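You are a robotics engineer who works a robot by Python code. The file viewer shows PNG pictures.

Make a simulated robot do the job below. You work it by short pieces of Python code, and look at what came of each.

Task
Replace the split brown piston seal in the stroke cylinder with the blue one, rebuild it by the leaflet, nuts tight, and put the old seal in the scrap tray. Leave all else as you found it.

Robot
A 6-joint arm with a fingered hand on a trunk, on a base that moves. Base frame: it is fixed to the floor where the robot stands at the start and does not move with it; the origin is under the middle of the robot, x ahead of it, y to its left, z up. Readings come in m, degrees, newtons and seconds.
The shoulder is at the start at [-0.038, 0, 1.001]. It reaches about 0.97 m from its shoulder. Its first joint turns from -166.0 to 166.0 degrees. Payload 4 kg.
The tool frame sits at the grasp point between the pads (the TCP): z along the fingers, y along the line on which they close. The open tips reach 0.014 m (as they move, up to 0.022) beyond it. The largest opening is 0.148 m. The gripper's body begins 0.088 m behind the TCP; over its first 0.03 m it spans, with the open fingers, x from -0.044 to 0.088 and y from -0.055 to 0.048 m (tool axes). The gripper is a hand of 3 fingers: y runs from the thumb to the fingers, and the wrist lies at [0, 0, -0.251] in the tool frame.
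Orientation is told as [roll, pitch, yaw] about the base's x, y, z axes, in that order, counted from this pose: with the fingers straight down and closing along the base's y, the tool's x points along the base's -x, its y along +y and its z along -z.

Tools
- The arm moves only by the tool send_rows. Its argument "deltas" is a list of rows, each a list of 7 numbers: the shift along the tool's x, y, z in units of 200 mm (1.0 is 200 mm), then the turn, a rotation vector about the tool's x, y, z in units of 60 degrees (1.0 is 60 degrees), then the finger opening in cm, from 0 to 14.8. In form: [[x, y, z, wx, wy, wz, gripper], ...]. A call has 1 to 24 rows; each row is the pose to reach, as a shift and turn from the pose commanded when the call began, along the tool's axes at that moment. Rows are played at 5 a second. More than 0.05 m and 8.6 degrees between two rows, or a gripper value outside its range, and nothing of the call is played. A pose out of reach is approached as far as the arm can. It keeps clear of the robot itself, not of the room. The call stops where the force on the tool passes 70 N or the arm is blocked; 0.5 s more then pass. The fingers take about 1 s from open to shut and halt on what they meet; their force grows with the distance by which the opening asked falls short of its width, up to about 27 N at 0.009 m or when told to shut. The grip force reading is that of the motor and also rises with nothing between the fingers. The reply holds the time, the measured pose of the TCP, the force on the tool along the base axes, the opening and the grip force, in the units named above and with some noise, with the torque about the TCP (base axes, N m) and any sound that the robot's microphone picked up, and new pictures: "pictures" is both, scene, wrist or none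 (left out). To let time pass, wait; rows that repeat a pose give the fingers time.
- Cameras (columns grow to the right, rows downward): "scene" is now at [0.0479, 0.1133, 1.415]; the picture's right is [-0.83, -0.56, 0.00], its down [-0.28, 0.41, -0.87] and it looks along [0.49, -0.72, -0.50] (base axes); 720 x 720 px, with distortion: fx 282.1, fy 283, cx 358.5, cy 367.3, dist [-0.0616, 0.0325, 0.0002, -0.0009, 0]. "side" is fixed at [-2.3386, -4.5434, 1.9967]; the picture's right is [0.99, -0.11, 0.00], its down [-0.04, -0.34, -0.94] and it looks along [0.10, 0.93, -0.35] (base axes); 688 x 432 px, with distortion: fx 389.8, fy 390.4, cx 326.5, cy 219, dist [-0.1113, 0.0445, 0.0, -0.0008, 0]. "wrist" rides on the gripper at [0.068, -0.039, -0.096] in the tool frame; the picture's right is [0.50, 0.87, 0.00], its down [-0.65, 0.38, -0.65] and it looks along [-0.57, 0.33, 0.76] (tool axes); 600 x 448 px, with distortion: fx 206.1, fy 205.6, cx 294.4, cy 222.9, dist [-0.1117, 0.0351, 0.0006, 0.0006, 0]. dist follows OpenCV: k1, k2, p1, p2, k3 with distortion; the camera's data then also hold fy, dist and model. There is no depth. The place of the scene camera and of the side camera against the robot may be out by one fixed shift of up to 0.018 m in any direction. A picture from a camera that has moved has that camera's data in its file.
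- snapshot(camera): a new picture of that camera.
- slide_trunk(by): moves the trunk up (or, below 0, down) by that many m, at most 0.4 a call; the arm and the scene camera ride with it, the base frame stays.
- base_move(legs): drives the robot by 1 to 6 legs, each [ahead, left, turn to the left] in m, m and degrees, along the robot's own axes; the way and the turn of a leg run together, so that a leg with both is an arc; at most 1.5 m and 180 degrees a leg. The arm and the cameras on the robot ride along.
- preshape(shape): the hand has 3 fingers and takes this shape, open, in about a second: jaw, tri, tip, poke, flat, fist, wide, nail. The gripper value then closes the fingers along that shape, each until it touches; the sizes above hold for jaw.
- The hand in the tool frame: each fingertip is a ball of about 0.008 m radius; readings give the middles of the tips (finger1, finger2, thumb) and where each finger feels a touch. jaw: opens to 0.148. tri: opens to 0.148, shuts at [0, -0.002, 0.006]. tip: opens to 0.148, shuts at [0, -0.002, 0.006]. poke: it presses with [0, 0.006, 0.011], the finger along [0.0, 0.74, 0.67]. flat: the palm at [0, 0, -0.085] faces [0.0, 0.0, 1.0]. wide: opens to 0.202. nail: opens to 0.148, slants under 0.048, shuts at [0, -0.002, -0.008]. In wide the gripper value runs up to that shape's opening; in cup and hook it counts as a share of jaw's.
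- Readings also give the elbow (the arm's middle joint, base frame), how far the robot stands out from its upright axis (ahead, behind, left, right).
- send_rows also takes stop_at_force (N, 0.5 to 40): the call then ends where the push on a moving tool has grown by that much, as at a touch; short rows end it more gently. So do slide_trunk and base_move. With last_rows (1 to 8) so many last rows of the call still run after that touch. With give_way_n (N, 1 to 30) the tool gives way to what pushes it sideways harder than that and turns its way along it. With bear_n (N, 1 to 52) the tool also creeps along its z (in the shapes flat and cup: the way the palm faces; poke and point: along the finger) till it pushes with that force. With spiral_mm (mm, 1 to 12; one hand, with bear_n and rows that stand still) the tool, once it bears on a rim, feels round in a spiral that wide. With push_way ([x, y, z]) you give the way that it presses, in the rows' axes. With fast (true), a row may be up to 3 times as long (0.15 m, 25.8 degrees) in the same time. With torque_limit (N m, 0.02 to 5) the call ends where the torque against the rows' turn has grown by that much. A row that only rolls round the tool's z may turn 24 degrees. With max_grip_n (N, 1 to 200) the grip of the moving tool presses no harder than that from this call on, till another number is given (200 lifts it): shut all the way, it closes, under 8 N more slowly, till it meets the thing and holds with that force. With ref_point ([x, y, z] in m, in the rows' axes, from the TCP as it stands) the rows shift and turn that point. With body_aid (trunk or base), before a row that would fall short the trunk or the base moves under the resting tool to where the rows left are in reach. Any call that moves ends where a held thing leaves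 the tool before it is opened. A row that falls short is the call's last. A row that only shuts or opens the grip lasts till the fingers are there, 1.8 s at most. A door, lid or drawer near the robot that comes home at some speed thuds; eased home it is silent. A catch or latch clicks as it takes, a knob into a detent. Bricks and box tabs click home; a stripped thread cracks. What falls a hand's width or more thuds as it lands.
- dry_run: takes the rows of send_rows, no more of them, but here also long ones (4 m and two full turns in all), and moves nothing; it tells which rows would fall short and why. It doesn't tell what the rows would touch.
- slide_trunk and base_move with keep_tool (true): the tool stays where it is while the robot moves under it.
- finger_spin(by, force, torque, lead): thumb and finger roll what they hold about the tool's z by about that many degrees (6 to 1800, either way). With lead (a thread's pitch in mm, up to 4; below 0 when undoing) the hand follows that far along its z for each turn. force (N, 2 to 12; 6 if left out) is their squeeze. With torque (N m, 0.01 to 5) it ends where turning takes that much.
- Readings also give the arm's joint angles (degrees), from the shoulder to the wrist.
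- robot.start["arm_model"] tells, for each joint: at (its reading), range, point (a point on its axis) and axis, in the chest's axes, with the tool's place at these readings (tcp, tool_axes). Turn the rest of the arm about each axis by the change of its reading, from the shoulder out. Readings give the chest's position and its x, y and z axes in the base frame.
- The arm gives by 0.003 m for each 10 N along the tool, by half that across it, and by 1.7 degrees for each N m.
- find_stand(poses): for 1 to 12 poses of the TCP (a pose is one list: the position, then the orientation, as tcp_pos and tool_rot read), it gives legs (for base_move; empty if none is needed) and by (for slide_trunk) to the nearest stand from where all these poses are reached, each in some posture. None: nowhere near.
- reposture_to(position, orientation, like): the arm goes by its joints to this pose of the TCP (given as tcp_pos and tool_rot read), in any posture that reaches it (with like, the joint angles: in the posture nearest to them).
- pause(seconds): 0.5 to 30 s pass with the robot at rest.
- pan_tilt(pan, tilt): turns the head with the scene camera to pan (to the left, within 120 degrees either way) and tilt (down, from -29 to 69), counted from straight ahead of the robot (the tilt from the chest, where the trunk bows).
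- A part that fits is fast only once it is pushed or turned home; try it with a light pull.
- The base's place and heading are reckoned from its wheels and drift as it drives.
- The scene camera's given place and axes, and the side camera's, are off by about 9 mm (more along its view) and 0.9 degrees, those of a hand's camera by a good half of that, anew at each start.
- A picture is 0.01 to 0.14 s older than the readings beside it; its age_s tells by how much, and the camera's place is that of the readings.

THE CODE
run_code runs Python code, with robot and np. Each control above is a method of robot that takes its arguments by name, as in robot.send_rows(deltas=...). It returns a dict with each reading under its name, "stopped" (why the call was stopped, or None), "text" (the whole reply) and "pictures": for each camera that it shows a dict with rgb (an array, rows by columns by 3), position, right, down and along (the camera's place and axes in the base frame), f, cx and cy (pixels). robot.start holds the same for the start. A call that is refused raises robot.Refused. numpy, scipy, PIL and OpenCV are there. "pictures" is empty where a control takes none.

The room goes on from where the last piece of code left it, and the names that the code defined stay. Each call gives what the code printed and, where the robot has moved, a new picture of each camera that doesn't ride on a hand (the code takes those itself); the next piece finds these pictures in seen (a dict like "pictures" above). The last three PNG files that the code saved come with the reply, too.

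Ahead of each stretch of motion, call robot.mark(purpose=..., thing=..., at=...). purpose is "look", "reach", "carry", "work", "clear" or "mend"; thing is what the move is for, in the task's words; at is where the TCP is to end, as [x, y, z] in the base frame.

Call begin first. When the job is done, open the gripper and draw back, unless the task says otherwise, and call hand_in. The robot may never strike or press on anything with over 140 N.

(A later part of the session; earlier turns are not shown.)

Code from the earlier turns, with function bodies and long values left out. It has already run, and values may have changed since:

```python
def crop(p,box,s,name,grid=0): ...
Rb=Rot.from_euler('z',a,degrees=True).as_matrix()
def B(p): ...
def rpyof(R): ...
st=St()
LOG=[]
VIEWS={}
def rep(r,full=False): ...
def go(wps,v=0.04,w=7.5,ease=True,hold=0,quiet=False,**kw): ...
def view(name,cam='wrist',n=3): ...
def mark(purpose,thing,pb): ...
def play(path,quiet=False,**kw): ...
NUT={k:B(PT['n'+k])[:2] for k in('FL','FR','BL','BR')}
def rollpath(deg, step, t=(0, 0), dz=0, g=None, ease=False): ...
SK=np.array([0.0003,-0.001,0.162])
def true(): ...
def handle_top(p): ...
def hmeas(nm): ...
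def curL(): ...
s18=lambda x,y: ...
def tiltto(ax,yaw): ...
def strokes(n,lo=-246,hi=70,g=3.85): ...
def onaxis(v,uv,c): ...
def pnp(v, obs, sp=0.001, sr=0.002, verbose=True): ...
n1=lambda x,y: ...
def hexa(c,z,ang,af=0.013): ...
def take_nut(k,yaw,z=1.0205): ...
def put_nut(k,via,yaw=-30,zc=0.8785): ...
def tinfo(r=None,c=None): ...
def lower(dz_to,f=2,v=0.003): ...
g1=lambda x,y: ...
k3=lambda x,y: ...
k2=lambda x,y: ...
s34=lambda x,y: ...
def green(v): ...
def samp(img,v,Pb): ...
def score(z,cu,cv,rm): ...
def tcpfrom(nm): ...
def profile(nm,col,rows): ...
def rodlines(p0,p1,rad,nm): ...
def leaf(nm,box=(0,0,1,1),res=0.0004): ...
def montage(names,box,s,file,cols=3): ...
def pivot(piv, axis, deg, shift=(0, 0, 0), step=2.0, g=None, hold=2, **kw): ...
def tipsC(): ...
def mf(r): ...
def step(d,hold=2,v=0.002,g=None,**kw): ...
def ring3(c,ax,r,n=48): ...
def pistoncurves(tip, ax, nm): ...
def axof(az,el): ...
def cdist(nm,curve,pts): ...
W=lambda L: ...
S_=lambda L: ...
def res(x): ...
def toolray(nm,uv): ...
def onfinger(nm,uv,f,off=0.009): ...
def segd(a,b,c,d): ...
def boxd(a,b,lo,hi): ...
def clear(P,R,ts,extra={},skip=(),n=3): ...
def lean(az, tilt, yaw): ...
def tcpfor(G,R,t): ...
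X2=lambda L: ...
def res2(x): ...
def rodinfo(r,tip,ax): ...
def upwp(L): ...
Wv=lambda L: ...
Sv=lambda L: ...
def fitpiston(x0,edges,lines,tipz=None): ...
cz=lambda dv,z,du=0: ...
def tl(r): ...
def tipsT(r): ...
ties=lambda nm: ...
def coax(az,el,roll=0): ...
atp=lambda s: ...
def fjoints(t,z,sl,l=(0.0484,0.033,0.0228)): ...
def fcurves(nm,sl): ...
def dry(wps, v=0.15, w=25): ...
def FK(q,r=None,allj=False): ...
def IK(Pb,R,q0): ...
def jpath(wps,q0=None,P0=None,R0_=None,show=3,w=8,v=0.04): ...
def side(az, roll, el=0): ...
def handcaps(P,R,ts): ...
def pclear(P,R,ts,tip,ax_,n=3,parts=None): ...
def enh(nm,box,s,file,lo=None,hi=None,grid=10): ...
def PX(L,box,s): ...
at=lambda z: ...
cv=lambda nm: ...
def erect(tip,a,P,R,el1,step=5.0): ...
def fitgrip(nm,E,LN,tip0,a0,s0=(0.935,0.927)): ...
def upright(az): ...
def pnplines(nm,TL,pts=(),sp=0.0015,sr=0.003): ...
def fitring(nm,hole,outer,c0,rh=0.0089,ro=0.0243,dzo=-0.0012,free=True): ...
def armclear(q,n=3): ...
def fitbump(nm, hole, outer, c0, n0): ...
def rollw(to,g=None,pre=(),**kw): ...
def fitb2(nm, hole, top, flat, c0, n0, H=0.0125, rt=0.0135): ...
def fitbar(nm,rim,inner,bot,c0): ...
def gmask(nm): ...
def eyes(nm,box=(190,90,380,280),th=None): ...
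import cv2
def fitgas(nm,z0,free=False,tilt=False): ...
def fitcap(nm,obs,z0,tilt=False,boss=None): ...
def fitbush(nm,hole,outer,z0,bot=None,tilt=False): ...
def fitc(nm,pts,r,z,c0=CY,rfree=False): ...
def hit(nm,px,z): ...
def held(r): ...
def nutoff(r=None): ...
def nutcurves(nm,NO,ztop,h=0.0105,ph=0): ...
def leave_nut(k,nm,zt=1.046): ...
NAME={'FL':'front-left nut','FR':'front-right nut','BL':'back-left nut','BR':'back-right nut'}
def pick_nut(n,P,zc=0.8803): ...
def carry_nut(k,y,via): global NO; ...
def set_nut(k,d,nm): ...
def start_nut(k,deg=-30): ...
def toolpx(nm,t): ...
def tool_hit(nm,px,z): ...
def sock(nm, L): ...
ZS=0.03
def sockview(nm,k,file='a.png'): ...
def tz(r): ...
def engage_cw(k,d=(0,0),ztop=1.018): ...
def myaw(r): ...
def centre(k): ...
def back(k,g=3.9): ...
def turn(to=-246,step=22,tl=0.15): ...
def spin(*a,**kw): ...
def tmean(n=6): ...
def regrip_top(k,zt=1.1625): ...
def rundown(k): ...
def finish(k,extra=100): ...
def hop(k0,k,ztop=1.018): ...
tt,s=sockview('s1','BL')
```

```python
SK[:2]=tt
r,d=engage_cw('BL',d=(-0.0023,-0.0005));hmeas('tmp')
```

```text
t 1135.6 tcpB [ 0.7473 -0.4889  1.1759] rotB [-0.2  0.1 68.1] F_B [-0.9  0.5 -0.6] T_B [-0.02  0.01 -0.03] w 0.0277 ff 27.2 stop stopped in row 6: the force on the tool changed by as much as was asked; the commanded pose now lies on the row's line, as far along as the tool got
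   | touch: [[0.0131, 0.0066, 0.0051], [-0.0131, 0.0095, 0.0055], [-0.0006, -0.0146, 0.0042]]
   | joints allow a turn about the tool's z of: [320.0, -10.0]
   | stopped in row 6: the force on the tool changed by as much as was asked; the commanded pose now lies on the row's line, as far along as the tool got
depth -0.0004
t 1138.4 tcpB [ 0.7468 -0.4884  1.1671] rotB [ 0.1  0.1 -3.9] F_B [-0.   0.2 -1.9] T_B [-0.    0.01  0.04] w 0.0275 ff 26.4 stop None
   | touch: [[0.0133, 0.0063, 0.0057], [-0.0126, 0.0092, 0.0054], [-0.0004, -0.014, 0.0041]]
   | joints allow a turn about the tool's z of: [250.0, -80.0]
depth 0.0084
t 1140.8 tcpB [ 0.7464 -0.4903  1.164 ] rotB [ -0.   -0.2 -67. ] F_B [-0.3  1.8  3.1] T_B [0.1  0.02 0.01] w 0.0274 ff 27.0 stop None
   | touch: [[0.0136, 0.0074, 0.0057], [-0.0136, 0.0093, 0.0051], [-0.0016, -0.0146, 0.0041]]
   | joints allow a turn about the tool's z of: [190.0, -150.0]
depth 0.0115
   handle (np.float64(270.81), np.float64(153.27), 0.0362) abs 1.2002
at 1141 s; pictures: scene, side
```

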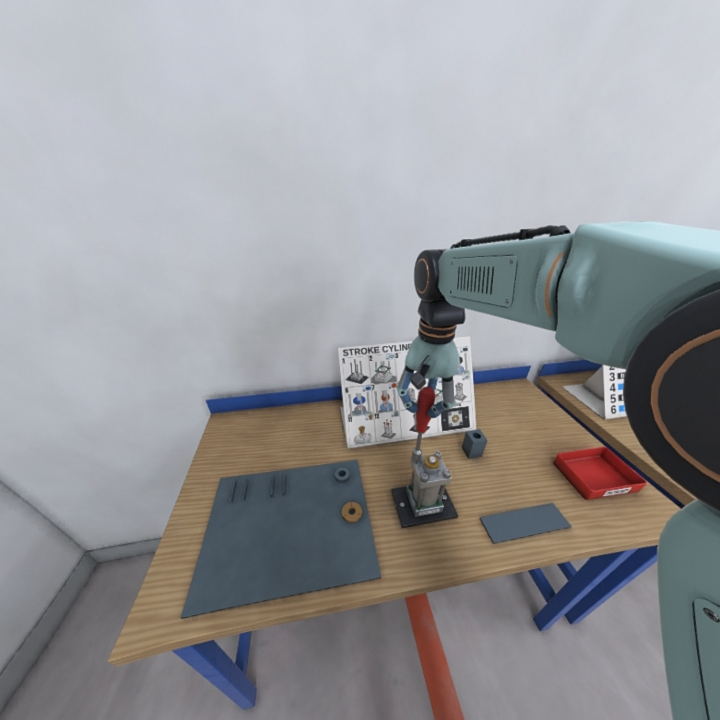

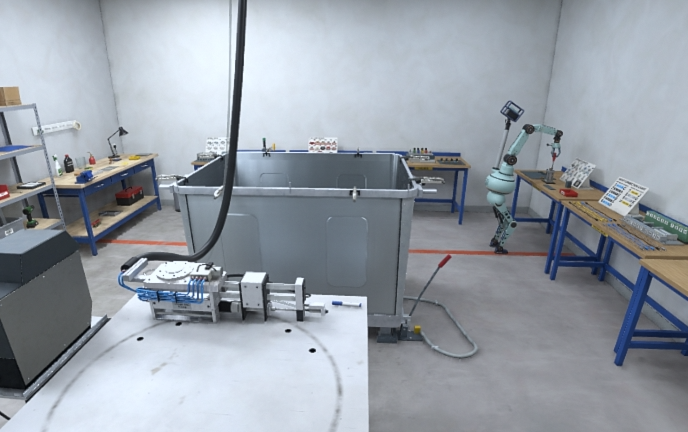

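```python
r=rundown('BL')
```

```text
t 1142.9 yaw -246 tcp [ 0.7466 -0.4879  1.1635] F [ 0.9 -0.5  1.9] T [-0.03  0.03 -0.02] w 0.0275 ff 27.2 [] 
   handle (np.float64(271.37), np.float64(154.19), 0.0366) abs 1.1993
t 1148.8 yaw 69 tcp [ 0.7487 -0.4874  1.1638] F [-0.1 -0.2  0.9] T [ 0.01  0.01 -0.01] w 0.0383 ff 0.0 [] 
t 1152.8 yaw -246 tcp [ 0.7492 -0.4884  1.1622] F [-0.7  0.2 -0.2] T [-0.01  0.03  0.  ] w 0.0288 ff 19.5 [] 
   handle (np.float64(274.76), np.float64(156.06), 0.0387) abs 1.2001
t 1157.6 yaw 69 tcp [ 0.7492 -0.4887  1.1622] F [ 0.1 -0.8  0.3] T [ 0.   -0.02  0.01] w 0.0384 ff 0.1 [] 
t 1161.6 yaw -246 tcp [ 0.7485 -0.4885  1.1603] F [-0.7 -0.3  0.6] T [-0.    0.01  0.01] w 0.0297 ff 26.7 [] 
   handle (np.float64(275.22), np.float64(155.81), 0.039) abs 1.1985
t 1166.3 yaw 69 tcp [ 0.7469 -0.4875  1.16  ] F [-0.4  1.  -0.6] T [-0.02 -0.    0.  ] w 0.0401 ff 0.0 [] 
t 1170.7 yaw -246 tcp [ 0.747  -0.4875  1.1597] F [ 0.8  0.9 -1. ] T [ 0.04 -0.03 -0.01] w 0.0298 ff 27.2 [] 
   handle (np.float64(274.21), np.float64(154.85), 0.0384) abs 1.1973
at 1171 s; pictures: scene, side
```

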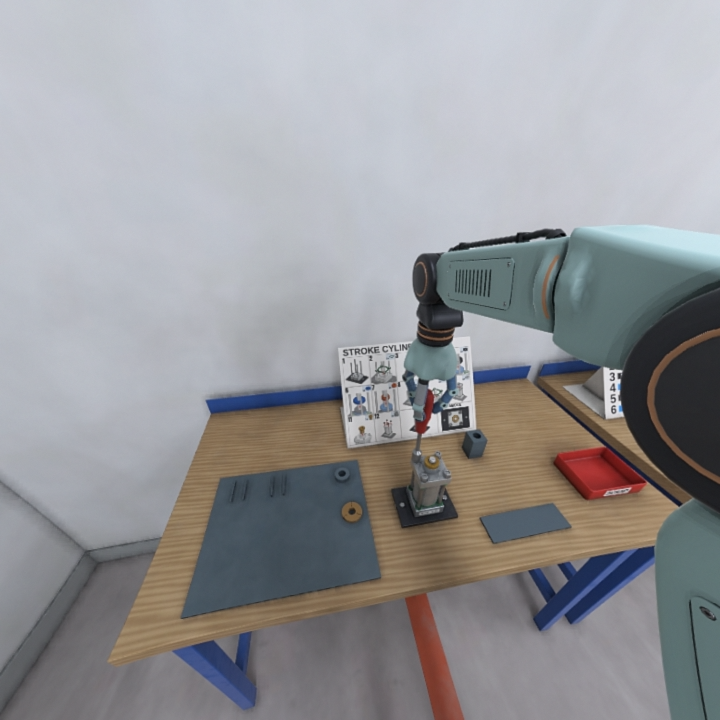

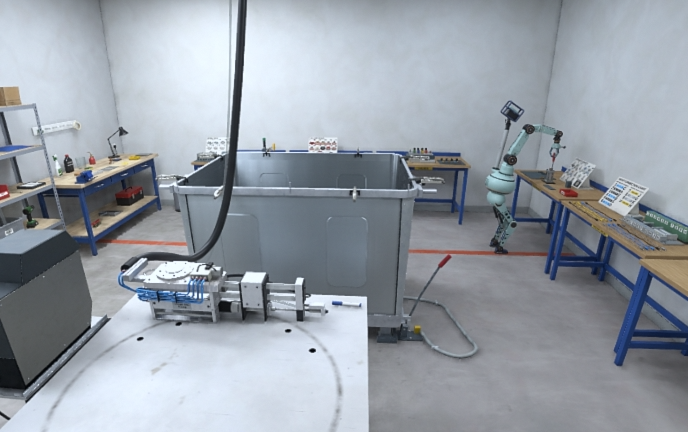

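```python
for i in range(3):
    r=back('BL');h=hmeas('tmp');r=turn(step=14,tl=0.12);hmeas('tmp')
    if r['stopped'] or not held(r): break
```

```text
t 1175.6 yaw 69 tcp [ 0.7467 -0.4881  1.1595] F [-0.2 -0.   0.4] T [0. 0. 0.] w 0.0395 ff 0.0 [] 
   handle (np.float64(271.73), np.float64(153.8), 0.0368) abs 1.1955
t 1179.7 yaw -108 tcp [ 0.7462 -0.4892  1.1583] F [-0.3 -1.1 -0.1] T [-0.01 -0.03  0.02] w 0.0258 ff 26.9 [] stopped in row 15: the torque grew by the amount asked; the commanded pose is now the measured one
   handle (np.float64(274.41), np.float64(154.85), 0.0385) abs 1.196
at 1180 s; pictures: scene, side
```

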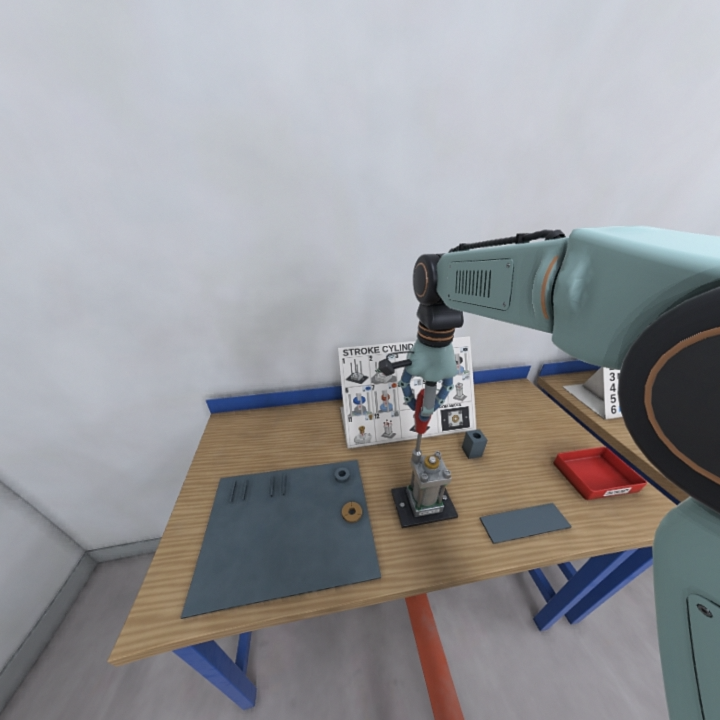

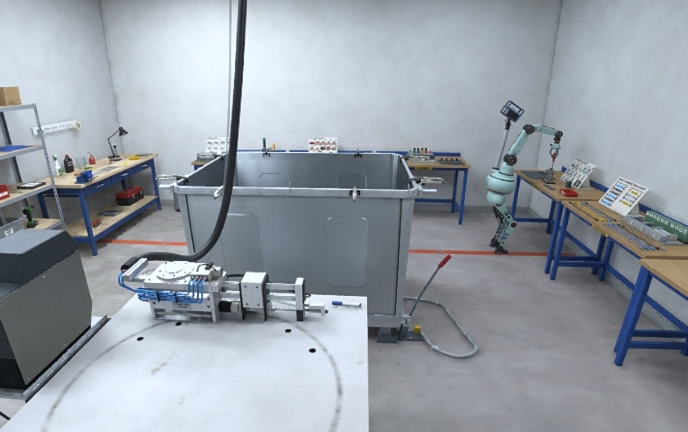

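```python
r=spin(-246,step=8,torque_limit=0.40);tmean(3);print([l for l in r['text'].split('\n') if 'heard' in l])
```

```text
t 1183.7 yaw -164 tcp [ 0.7485 -0.4898  1.158 ] F [ 0.4  0.5 -0.4] T [-0.01 -0.02  0.36] w 0.0257 ff 26.8 [] stopped in row 8: the torque grew by the amount asked; the commanded pose is now the measured one
torque [0.36 0.37 0.36] mean 0.363
[]
at 1185 s; pictures: scene, side
```

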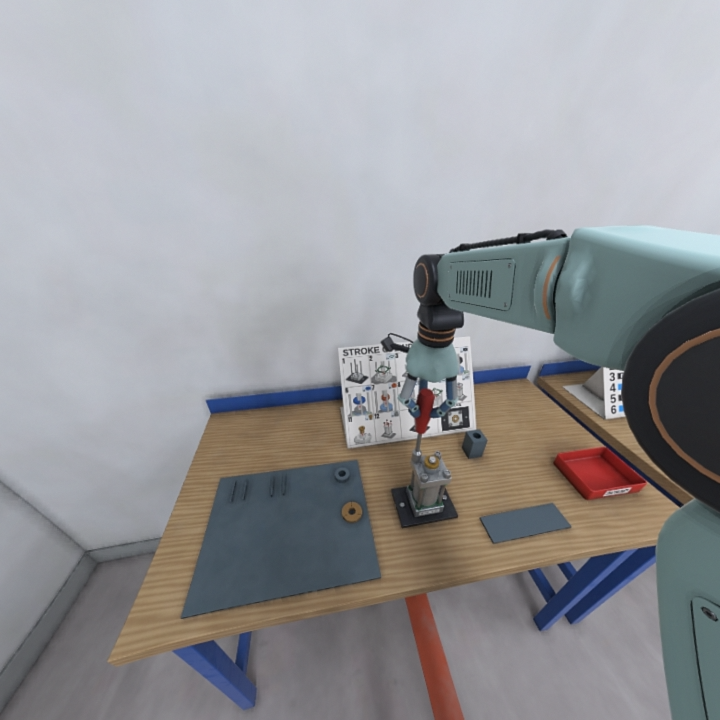

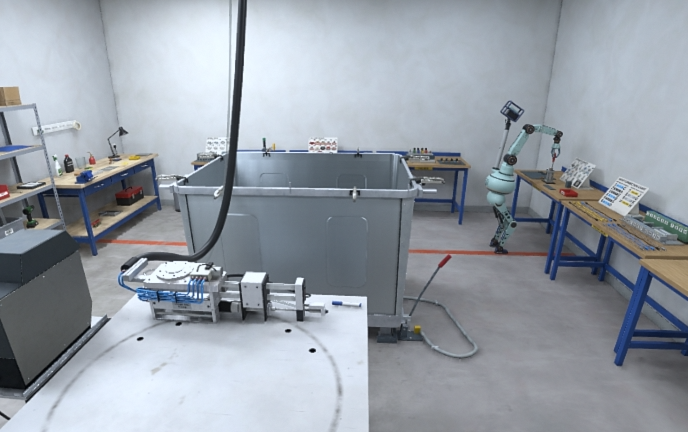

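```python
r=spin(st.yaw-16,step=5.5,torque_limit=0.2);tmean(3);print([l for l in r['text'].split('\n') if 'heard' in l])
```

```text
t 1187.1 yaw -180 tcp [ 0.7485 -0.4897  1.1581] F [ 0.4 -0.1  0.1] T [-0.02  0.02  0.4 ] w 0.0257 ff 27.3 [] 
torque [0.42 0.43 0.46] mean 0.437
[]
at 1189 s; pictures: scene, side
```

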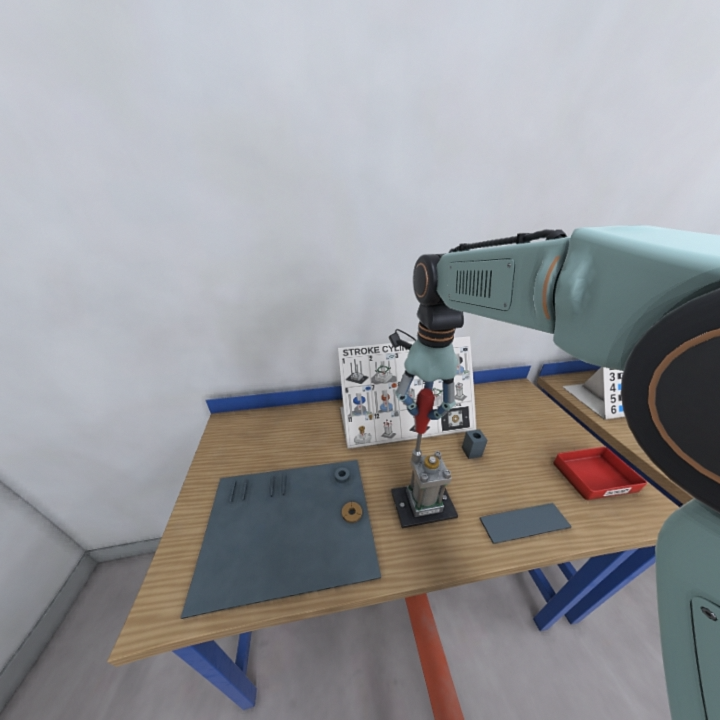

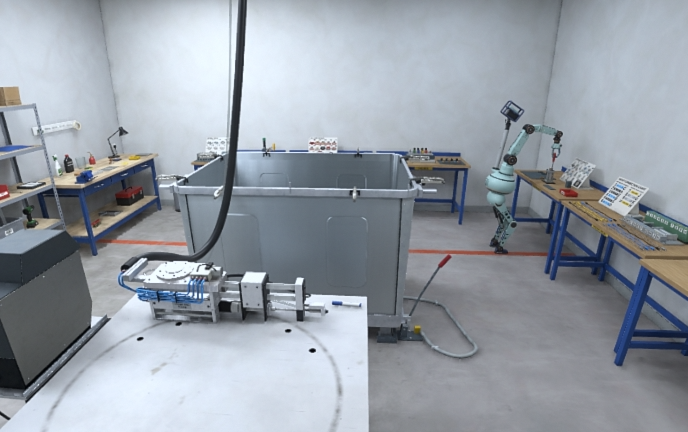

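```python
r=regrip_top('BL')
r=hop('BL','BR',ztop=1.0135);view('s1');tt,s=sockview('s1','BR')
```

```text
t 1193.3 yaw 69 tcp [ 0.7493 -0.4886  1.1612] F [ 1.  -0.4  0.4] T [0.01 0.02 0.01] w 0.0397 ff 0.1 [] 
   handle (np.float64(268.1), np.float64(152.75), 0.0345) abs 1.1949
w 0.0263 21.0 [[0.0133, 0.0084, 0.0055], [-0.0109, 0.0076, 0.0055], [-0.0001, -0.0157, 0.0051]]
t 1195.7 tcpB [ 0.7467 -0.4876  1.1832] rotB [-0.2 -0.3 68.5] F_B [ 1.  -0.  -0.9] T_B [ 0.04  0.01 -0.01] w 0.0271 ff 27.3 stop None
   | touch: [[0.0148, 0.0084, 0.0051], [-0.0125, 0.0068, 0.0051], [-0.0002, -0.0146, 0.0048]]
   | joints allow a turn about the tool's z of: [330.0, -10.0]
SK [0.0009 0.001  0.1599]
t 1197.3 tcpB [ 0.7491 -0.5404  1.1809] rotB [-0.1  0.  68.6] F_B [ 0.4 -0.2 -0.5] T_B [0.02 0.   0.01] w 0.0271 ff 27.2 stop None
   | touch: [[0.0142, 0.0082, 0.0053], [-0.0122, 0.0069, 0.0049], [-0.0004, -0.0142, 0.0051]]
   | joints allow a turn about the tool's z of: [330.0, 0.0]
   meas [ 0.7503 -0.5406  1.1818] [-0.14  0.08 68.64] cmd [ 0.7491 -0.5399  1.1814]
L 0.1599 SK [0.0009 0.001 ] socket [ 0.7494 -0.5414  1.022 ] off [ 1.5 -0.8]
at 1197 s; pictures: scene, side, a.png
```

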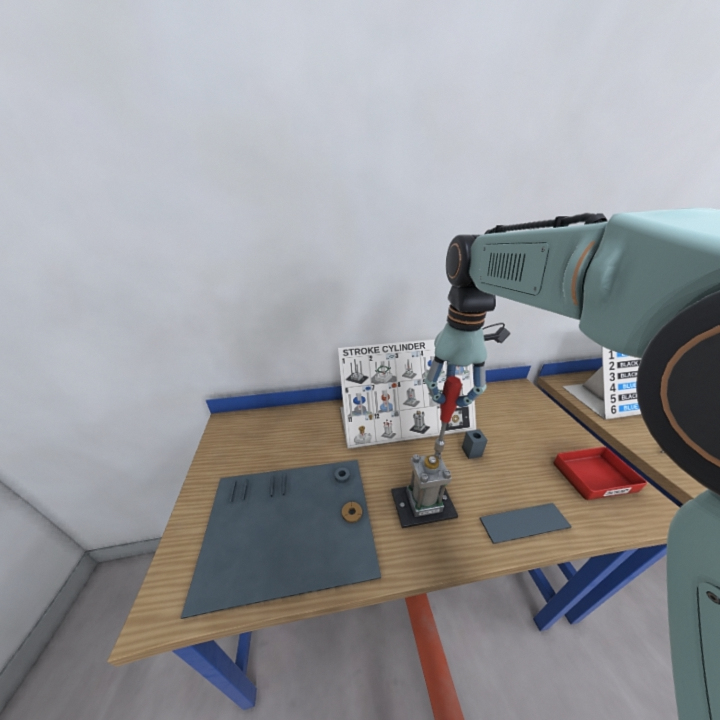

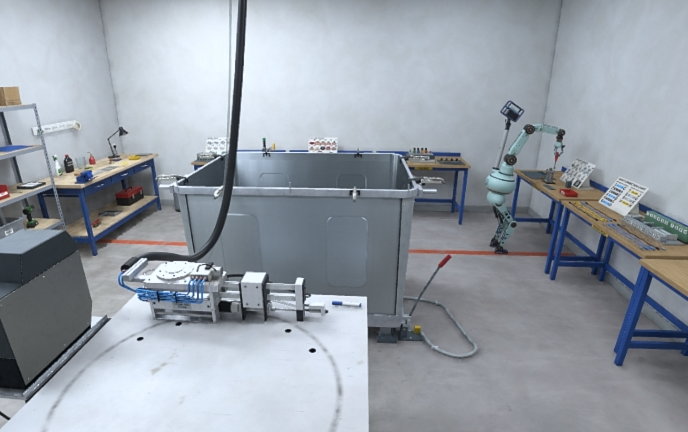

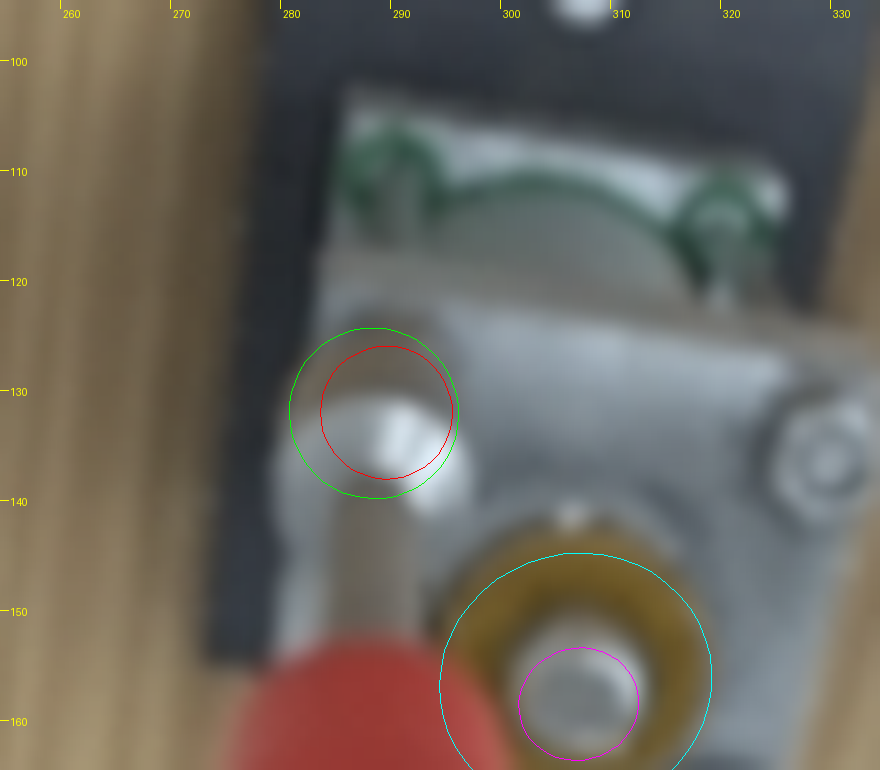

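```python
def setyaw():
    y=rpyof(Rb.T@st.R)[2];c=[y+360*j for j in(-1,0,1)];st.yaw=min(c,key=lambda a:abs(a-st.yaw+20))
def engage_t(k,d=(0,0),ztop=1.0135):
    c0=B(st.p);xy=c0[:2]+d;L=curL();zt=ztop+L-0.001
    mark('work',NAME[k],[*xy,zt-0.010])
    r=go([([*xy,zt+0.003],None),([*xy,zt-0.013],None)],v=0.003,ease=False,stop_at_force=3,quiet=True);rep(r);d=zt-r['tcp_pos'][2];print('depth',round(d,4))
    if d>0.0085: return r,d
    r=play(rollpath(-72,4,SK),bear_n=4,torque_limit=0.13,quiet=True)
    if r['stopped']: setyaw()
    else: st.yaw-=72
    rep(r);d=zt-r['tcp_pos'][2];print('depth',round(d,4),'yaw',st.yaw)
    return r,d
SK[:2]=tt
r,d=engage_t('BR',d=(-0.0013,0.0003));hmeas('tmp')
```

```text
t 1199.2 tcpB [ 0.7456 -0.5393  1.1691] rotB [-0.1  0.  68.6] F_B [-0.4  0.1 -0.1] T_B [-0.    0.02  0.01] w 0.0256 ff 27.1 stop stopped in row 7: the force on the tool changed by as much as was asked; the commanded pose now lies on the row's line, as far along as the tool got
   | touch: [[0.0143, 0.0083, 0.0084], [-0.0125, 0.0059, 0.0078], [0.0004, -0.0144, 0.0038]]
   | joints allow a turn about the tool's z of: [330.0, 0.0]
   | stopped in row 7: the force on the tool changed by as much as was asked; the commanded pose now lies on the row's line, as far along as the tool got
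depth 0.0033
t 1203.2 tcpB [ 0.7462 -0.5386  1.1703] rotB [ 0.  -0.1 -3.6] F_B [-0.6  0.4  3.3] T_B [0.07 0.13 0.  ] w 0.0263 ff 26.9 stop None
   | touch: [[0.0125, 0.0087, 0.0088], [-0.012, 0.0063, 0.0069], [0.0004, -0.0137, 0.0037]]
   | joints allow a turn about the tool's z of: [260.0, -80.0]
depth 0.0021 yaw -3
   handle (np.float64(270.0), np.float64(151.44), 0.0357) abs 1.206
at 1203 s; pictures: scene, side
```

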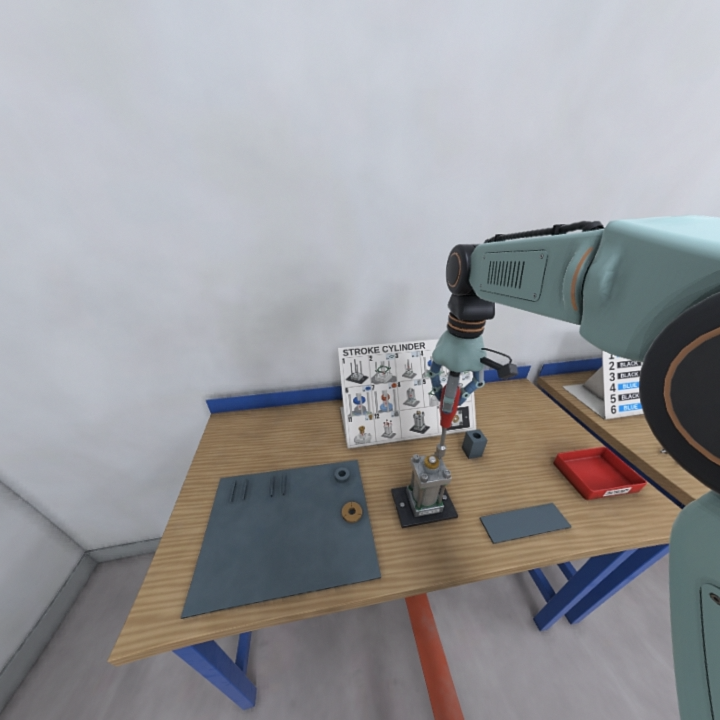

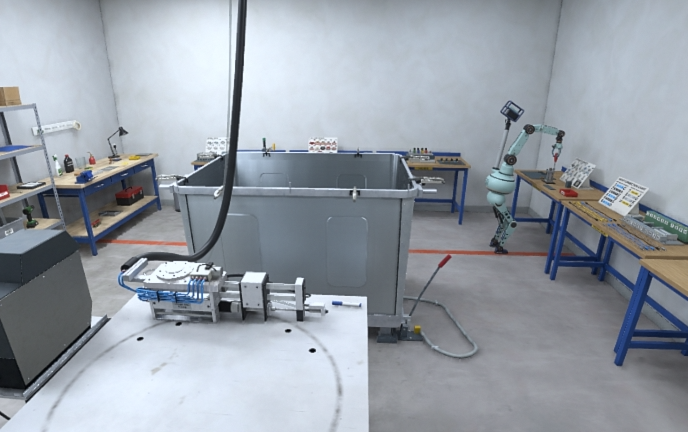

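```python
view('s2');tt2,s2=sockview('s2','BR');true()
p=view('sc','scene',3);crop('sc',(405,425,465,485),14,'b.png') if True else None
```

```text
L 0.1586 SK [ 0.0028 -0.0032] socket [ 0.7434 -0.5427  1.01  ] off [-4.5 -2.1]
   meas [ 0.7468 -0.5395  1.1699] [ 0.06 -0.07 -3.46] cmd [ 0.7474 -0.5411  1.1693]
Traceback (most recent call last):
  File "code337", line 2, in <module>
    p=view('sc','scene',3);crop('sc',(405,425,465,485),14,'b.png') if True else None
                           ~~~~^^^^^^^^^^^^^^^^^^^^^^^^^^^^^^^^^^^
  File "code2", line 24, in crop
    I=Image.fromarray(np.ascontiguousarray(im)).crop(box).resize((int((x1-x0)*s),int((y1-y0)*s)),Image.LANCZOS)
      ~~~~~~~~~~~~~~~^^^^^^^^^^^^^^^^^^^^^^^^^^
TypeError: Cannot handle this data type: (1, 1), <U2
at 1203 s; pictures: a.png
```

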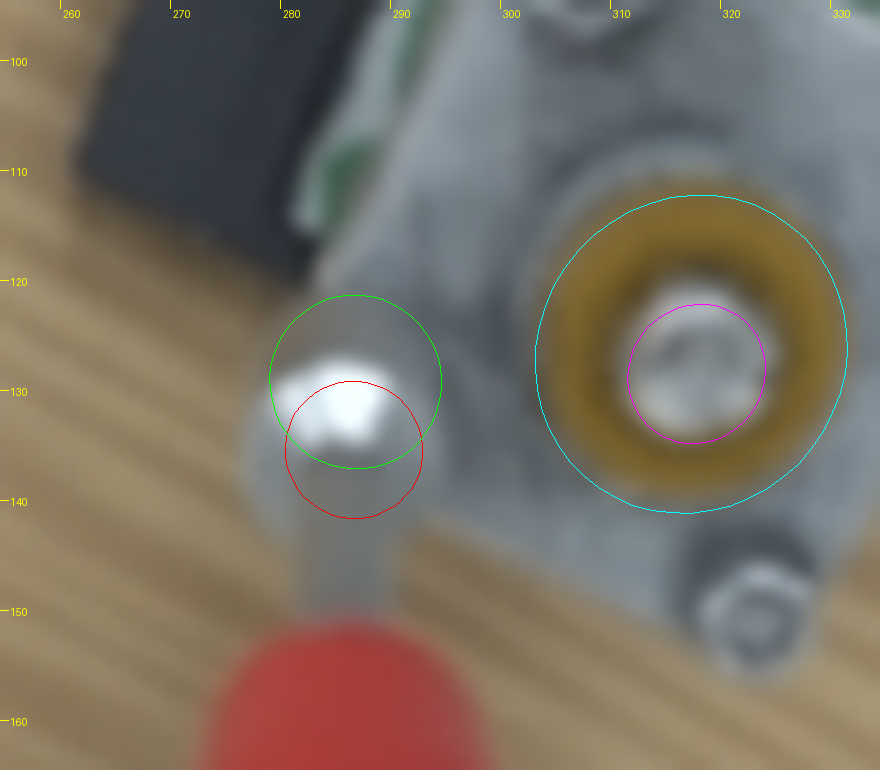

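```python
mark('mend',NAME['BR'],[*NUT['BR'],1.176])
c0=B(st.p);r=go([(c0+[0.0005,0.0005,0.006],None)],v=0.004,hold=1,quiet=True);rep(r)
view('s2');tt2,s2=sockview('s2','BR');true()
```

```text
t 1204.1 tcpB [ 0.7471 -0.5401  1.1746] rotB [ 0.1 -0.2 -3.4] F_B [-0.7 -0.3 -1.4] T_B [-0.02 -0.    0.01] w 0.0256 ff 27.0 stop None
   | touch: [[0.0141, 0.0092, 0.0073], [-0.0119, 0.0055, 0.0081], [-0.0004, -0.0139, 0.0042]]
   | joints allow a turn about the tool's z of: [260.0, -80.0]
L 0.1591 SK [ 0.0016 -0.0039] socket [ 0.7474 -0.5436  1.0162] off [-0.5 -3. ]
   meas [ 0.7485 -0.5402  1.1753] [ 0.08 -0.19 -3.34] cmd [ 0.7479 -0.5406  1.1753]
at 1204 s; pictures: scene, side, a.png
```

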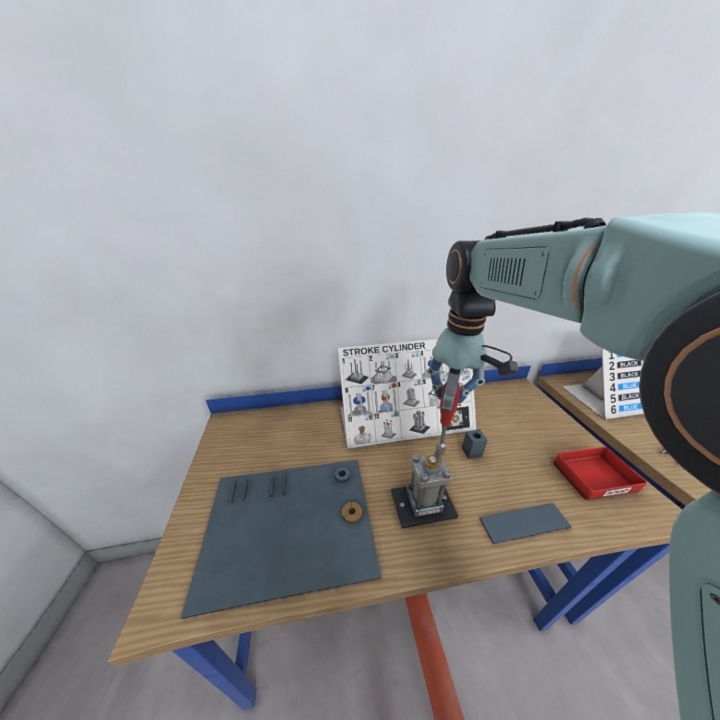

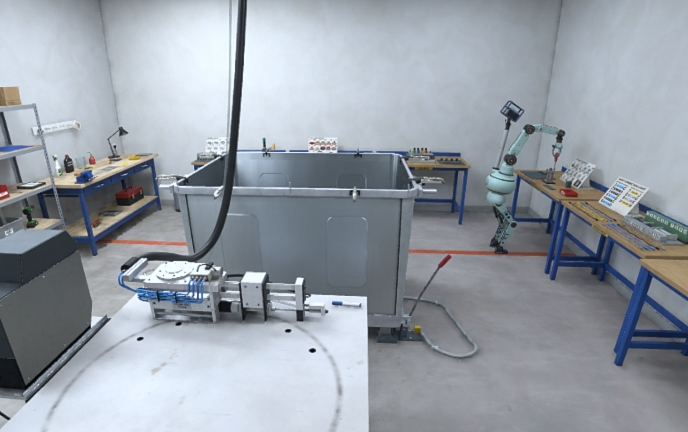

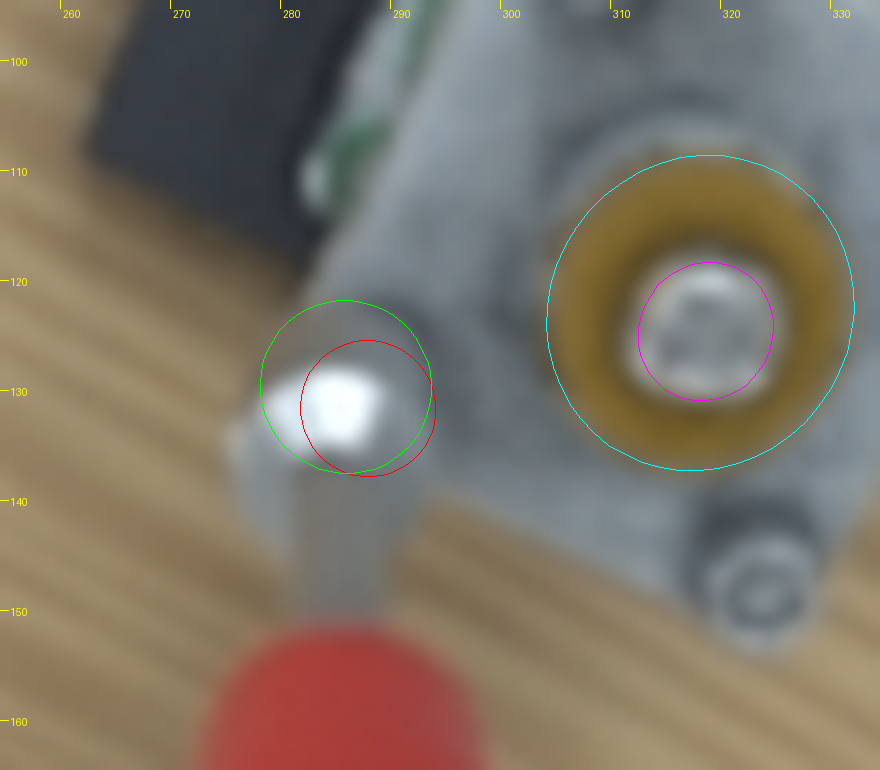

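```python
SK[:2]=tt2
r,d=engage_t('BR',d=(0.0005,0.0027));hmeas('tmp')
view('s2');tt2,s2=sockview('s2','BR')
```

```text
t 1205.8 tcpB [ 0.7483 -0.5383  1.1698] rotB [ 0.1 -0.2 -3.4] F_B [-0.1  0.3 -0.1] T_B [ 0.03 -0.03  0.01] w 0.0256 ff 26.6 stop stopped in row 6: the force on the tool changed by as much as was asked; the commanded pose now lies on the row's line, as far along as the tool got
   | touch: [[0.0146, 0.0075, 0.0065], [-0.0114, 0.0067, 0.0066], [-0.0009, -0.0138, 0.0036]]
   | joints allow a turn about the tool's z of: [260.0, -80.0]
   | stopped in row 6: the force on the tool changed by as much as was asked; the commanded pose now lies on the row's line, as far along as the tool got
depth 0.0018
t 1209.9 tcpB [ 0.7494 -0.5414  1.1709] rotB [  0.3   0.  -75.2] F_B [0.7 0.7 2.6] T_B [ 0.02 -0.03 -0.03] w 0.0258 ff 26.5 stop None
   | touch: [[0.0152, 0.0078, 0.0069], [-0.0109, 0.0081, 0.0082], [-0.0001, -0.0144, 0.0025]]
   | joints allow a turn about the tool's z of: [190.0, -150.0]
depth 0.0007 yaw -75
   handle (np.float64(270.39), np.float64(150.94), 0.036) abs 1.2069
L 0.1583 SK [ 0.0048 -0.0077] socket [ 0.7412 -0.5392  1.0123] off [-6.7  1.4]
at 1210 s; pictures: scene, side, a.png
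```

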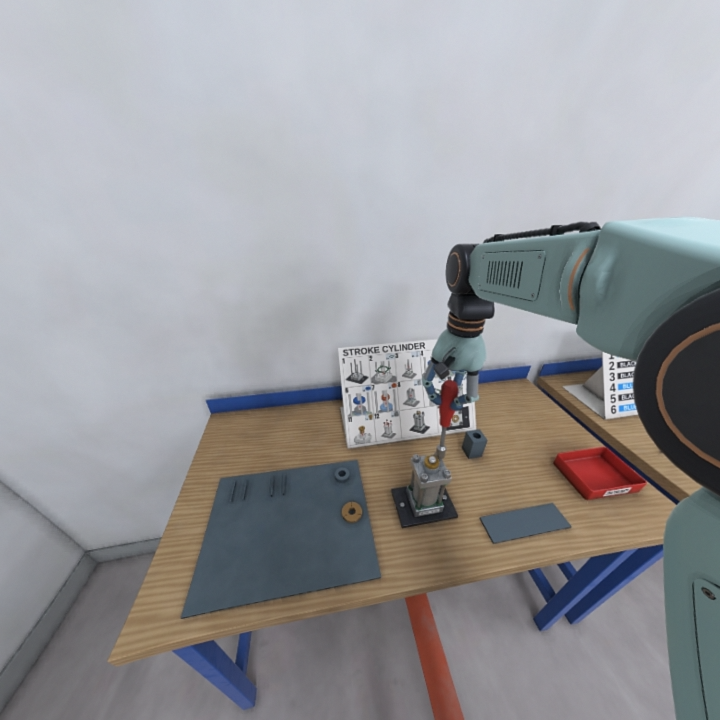

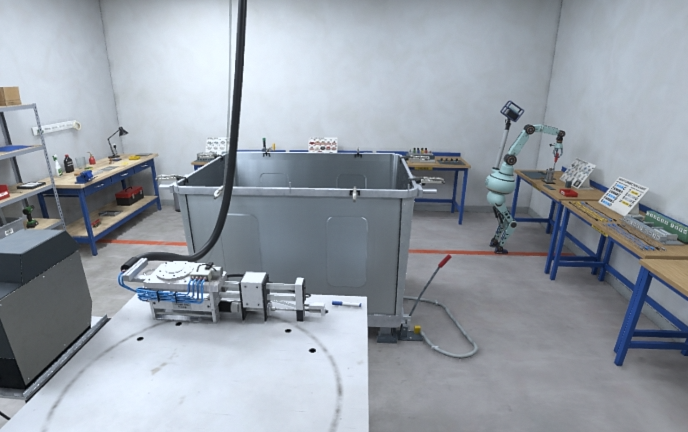

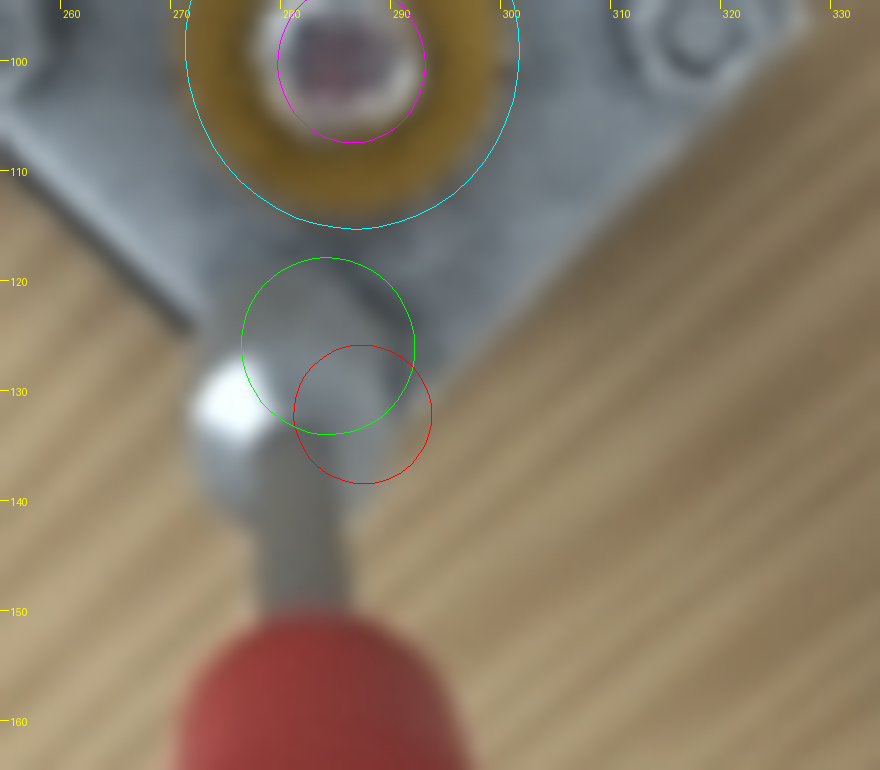

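```python
mark('mend',NAME['BR'],[*NUT['BR'],1.178])
c0=B(st.p);r=go([(c0+[0.001,0.0,0.007],None)],v=0.004,hold=1,quiet=True);rep(r);print(r['fingertips'])
view('s2');tt2,s2=sockview('s2','BR');true()
crop(VIEWS['s2']['rgb'],(235,105,335,285),5,'b.png')
```

```text
t 1210.8 tcpB [ 0.7515 -0.5416  1.1755] rotB [  0.2   0.  -75.1] F_B [-0.6  0.4 -1.4] T_B [-0.03 -0.04  0.04] w 0.0256 ff 27.1 stop None
   | touch: [[0.0153, 0.0079, 0.0069], [-0.0113, 0.0083, 0.0071], [-0.0002, -0.0137, 0.0028]]
   | joints allow a turn about the tool's z of: [190.0, -150.0]
[[0.0162, 0.0094, 0.0039], [-0.0136, 0.0084, 0.0039], [-0.0004, -0.0152, 0.0034]]
L 0.1583 SK [ 0.0048 -0.0077] socket [ 0.7441 -0.5393  1.0191] off [-3.8  1.3]
   meas [ 0.7525 -0.5422  1.1768] [  0.18   0.05 -75.04] cmd [ 0.7517 -0.5422  1.1771]
at 1211 s; pictures: scene, side, a.png, b.png
```

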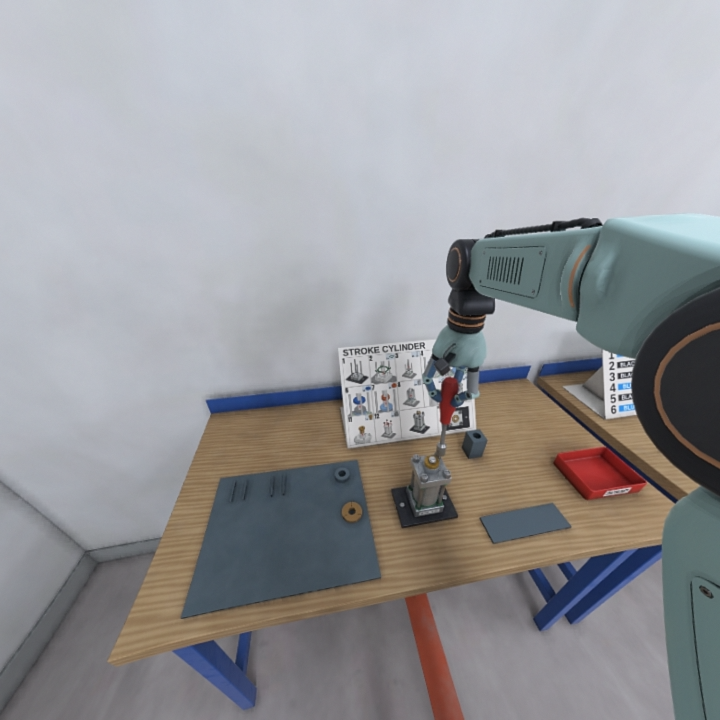

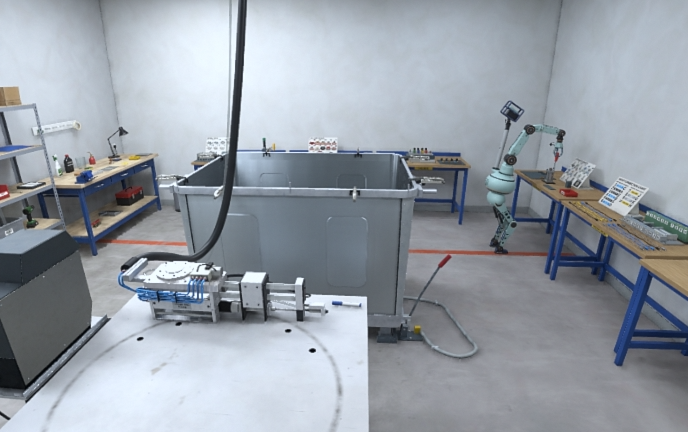

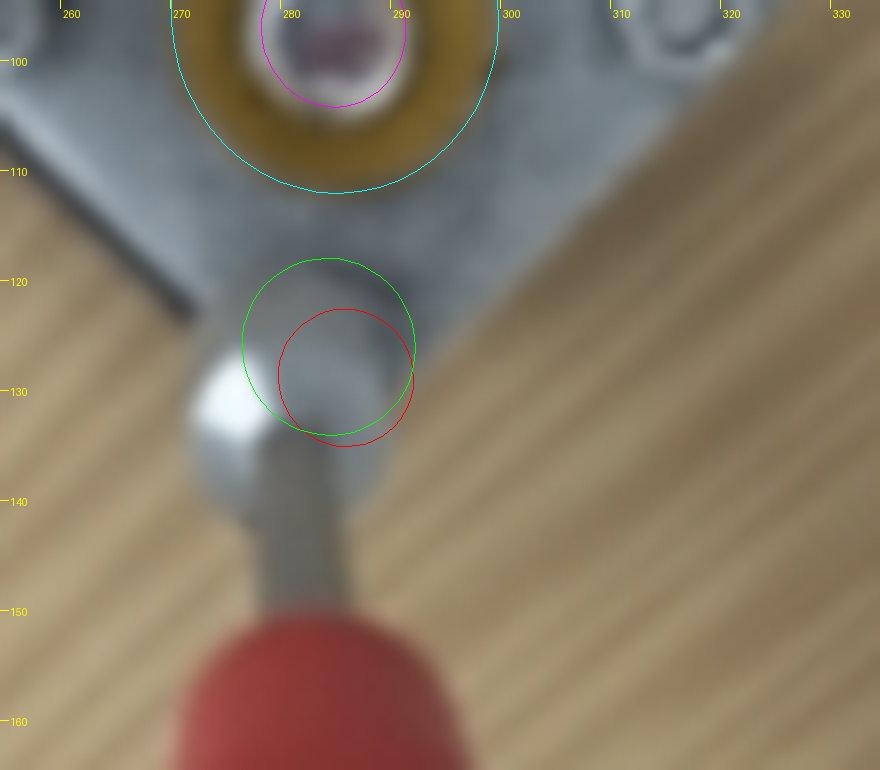

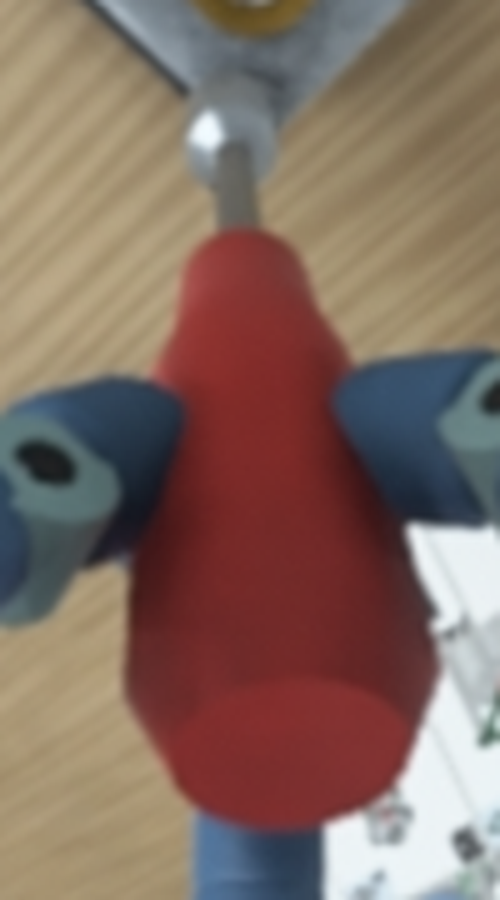

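```python
print(ZS)
def sock(nm,L):
    im=VIEWS[nm]['rgb'].astype(float);big=cv2.GaussianBlur(cv2.resize(im[112:162,260:315],None,fx=8,fy=8,interpolation=cv2.INTER_CUBIC),(0,0),3)
    gx=np.stack([cv2.Sobel(big[...,i],cv2.CV_64F,1,0) for i in range(3)],-1);gy=np.stack([cv2.Sobel(big[...,i],cv2.CV_64F,0,1) for i in range(3)],-1)
    a=np.radians(np.r_[np.arange(-40,221,6)]);best=None
    for cx in np.arange(277,297,0.25):
        for cy in np.arange(131,145,0.25):
            X=((cx+9.3*np.cos(a)-260+.5)*8).astype(int);Y=((cy-9.0*np.sin(a)-112+.5)*8).astype(int)
            s=np.sqrt(np.linalg.norm(gx[Y,X]*np.cos(a)[:,None]-gy[Y,X]*np.sin(a)[:,None],axis=1)).sum()
            if best is None or s>best[0]: best=(s,cx,cy)
    return np.array(best[1:]),tool_hit(nm,np.array(best[1:]),L-ZS)
view('s2',n=6)
for nm in ['s1','s2']:
    print(nm,sock(nm,0.159),handle_top(nm))
crop(VIEWS['s1']['rgb'],(245,110,335,285),6,'a.png',10);crop(VIEWS['s2']['rgb'],(245,110,335,285),6,'b.png',10)
```

```text
0.03
s1 (array([288.25, 139.5 ]), array([0.0019, 0.0004])) (np.float64(267.96), np.float64(153.06), 0.0344)
s2 (array([281.  , 134.25]), array([ 0.0031, -0.0093])) (np.float64(270.38), np.float64(151.0), 0.036)
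at 1211 s; pictures: a.png, b.png
```

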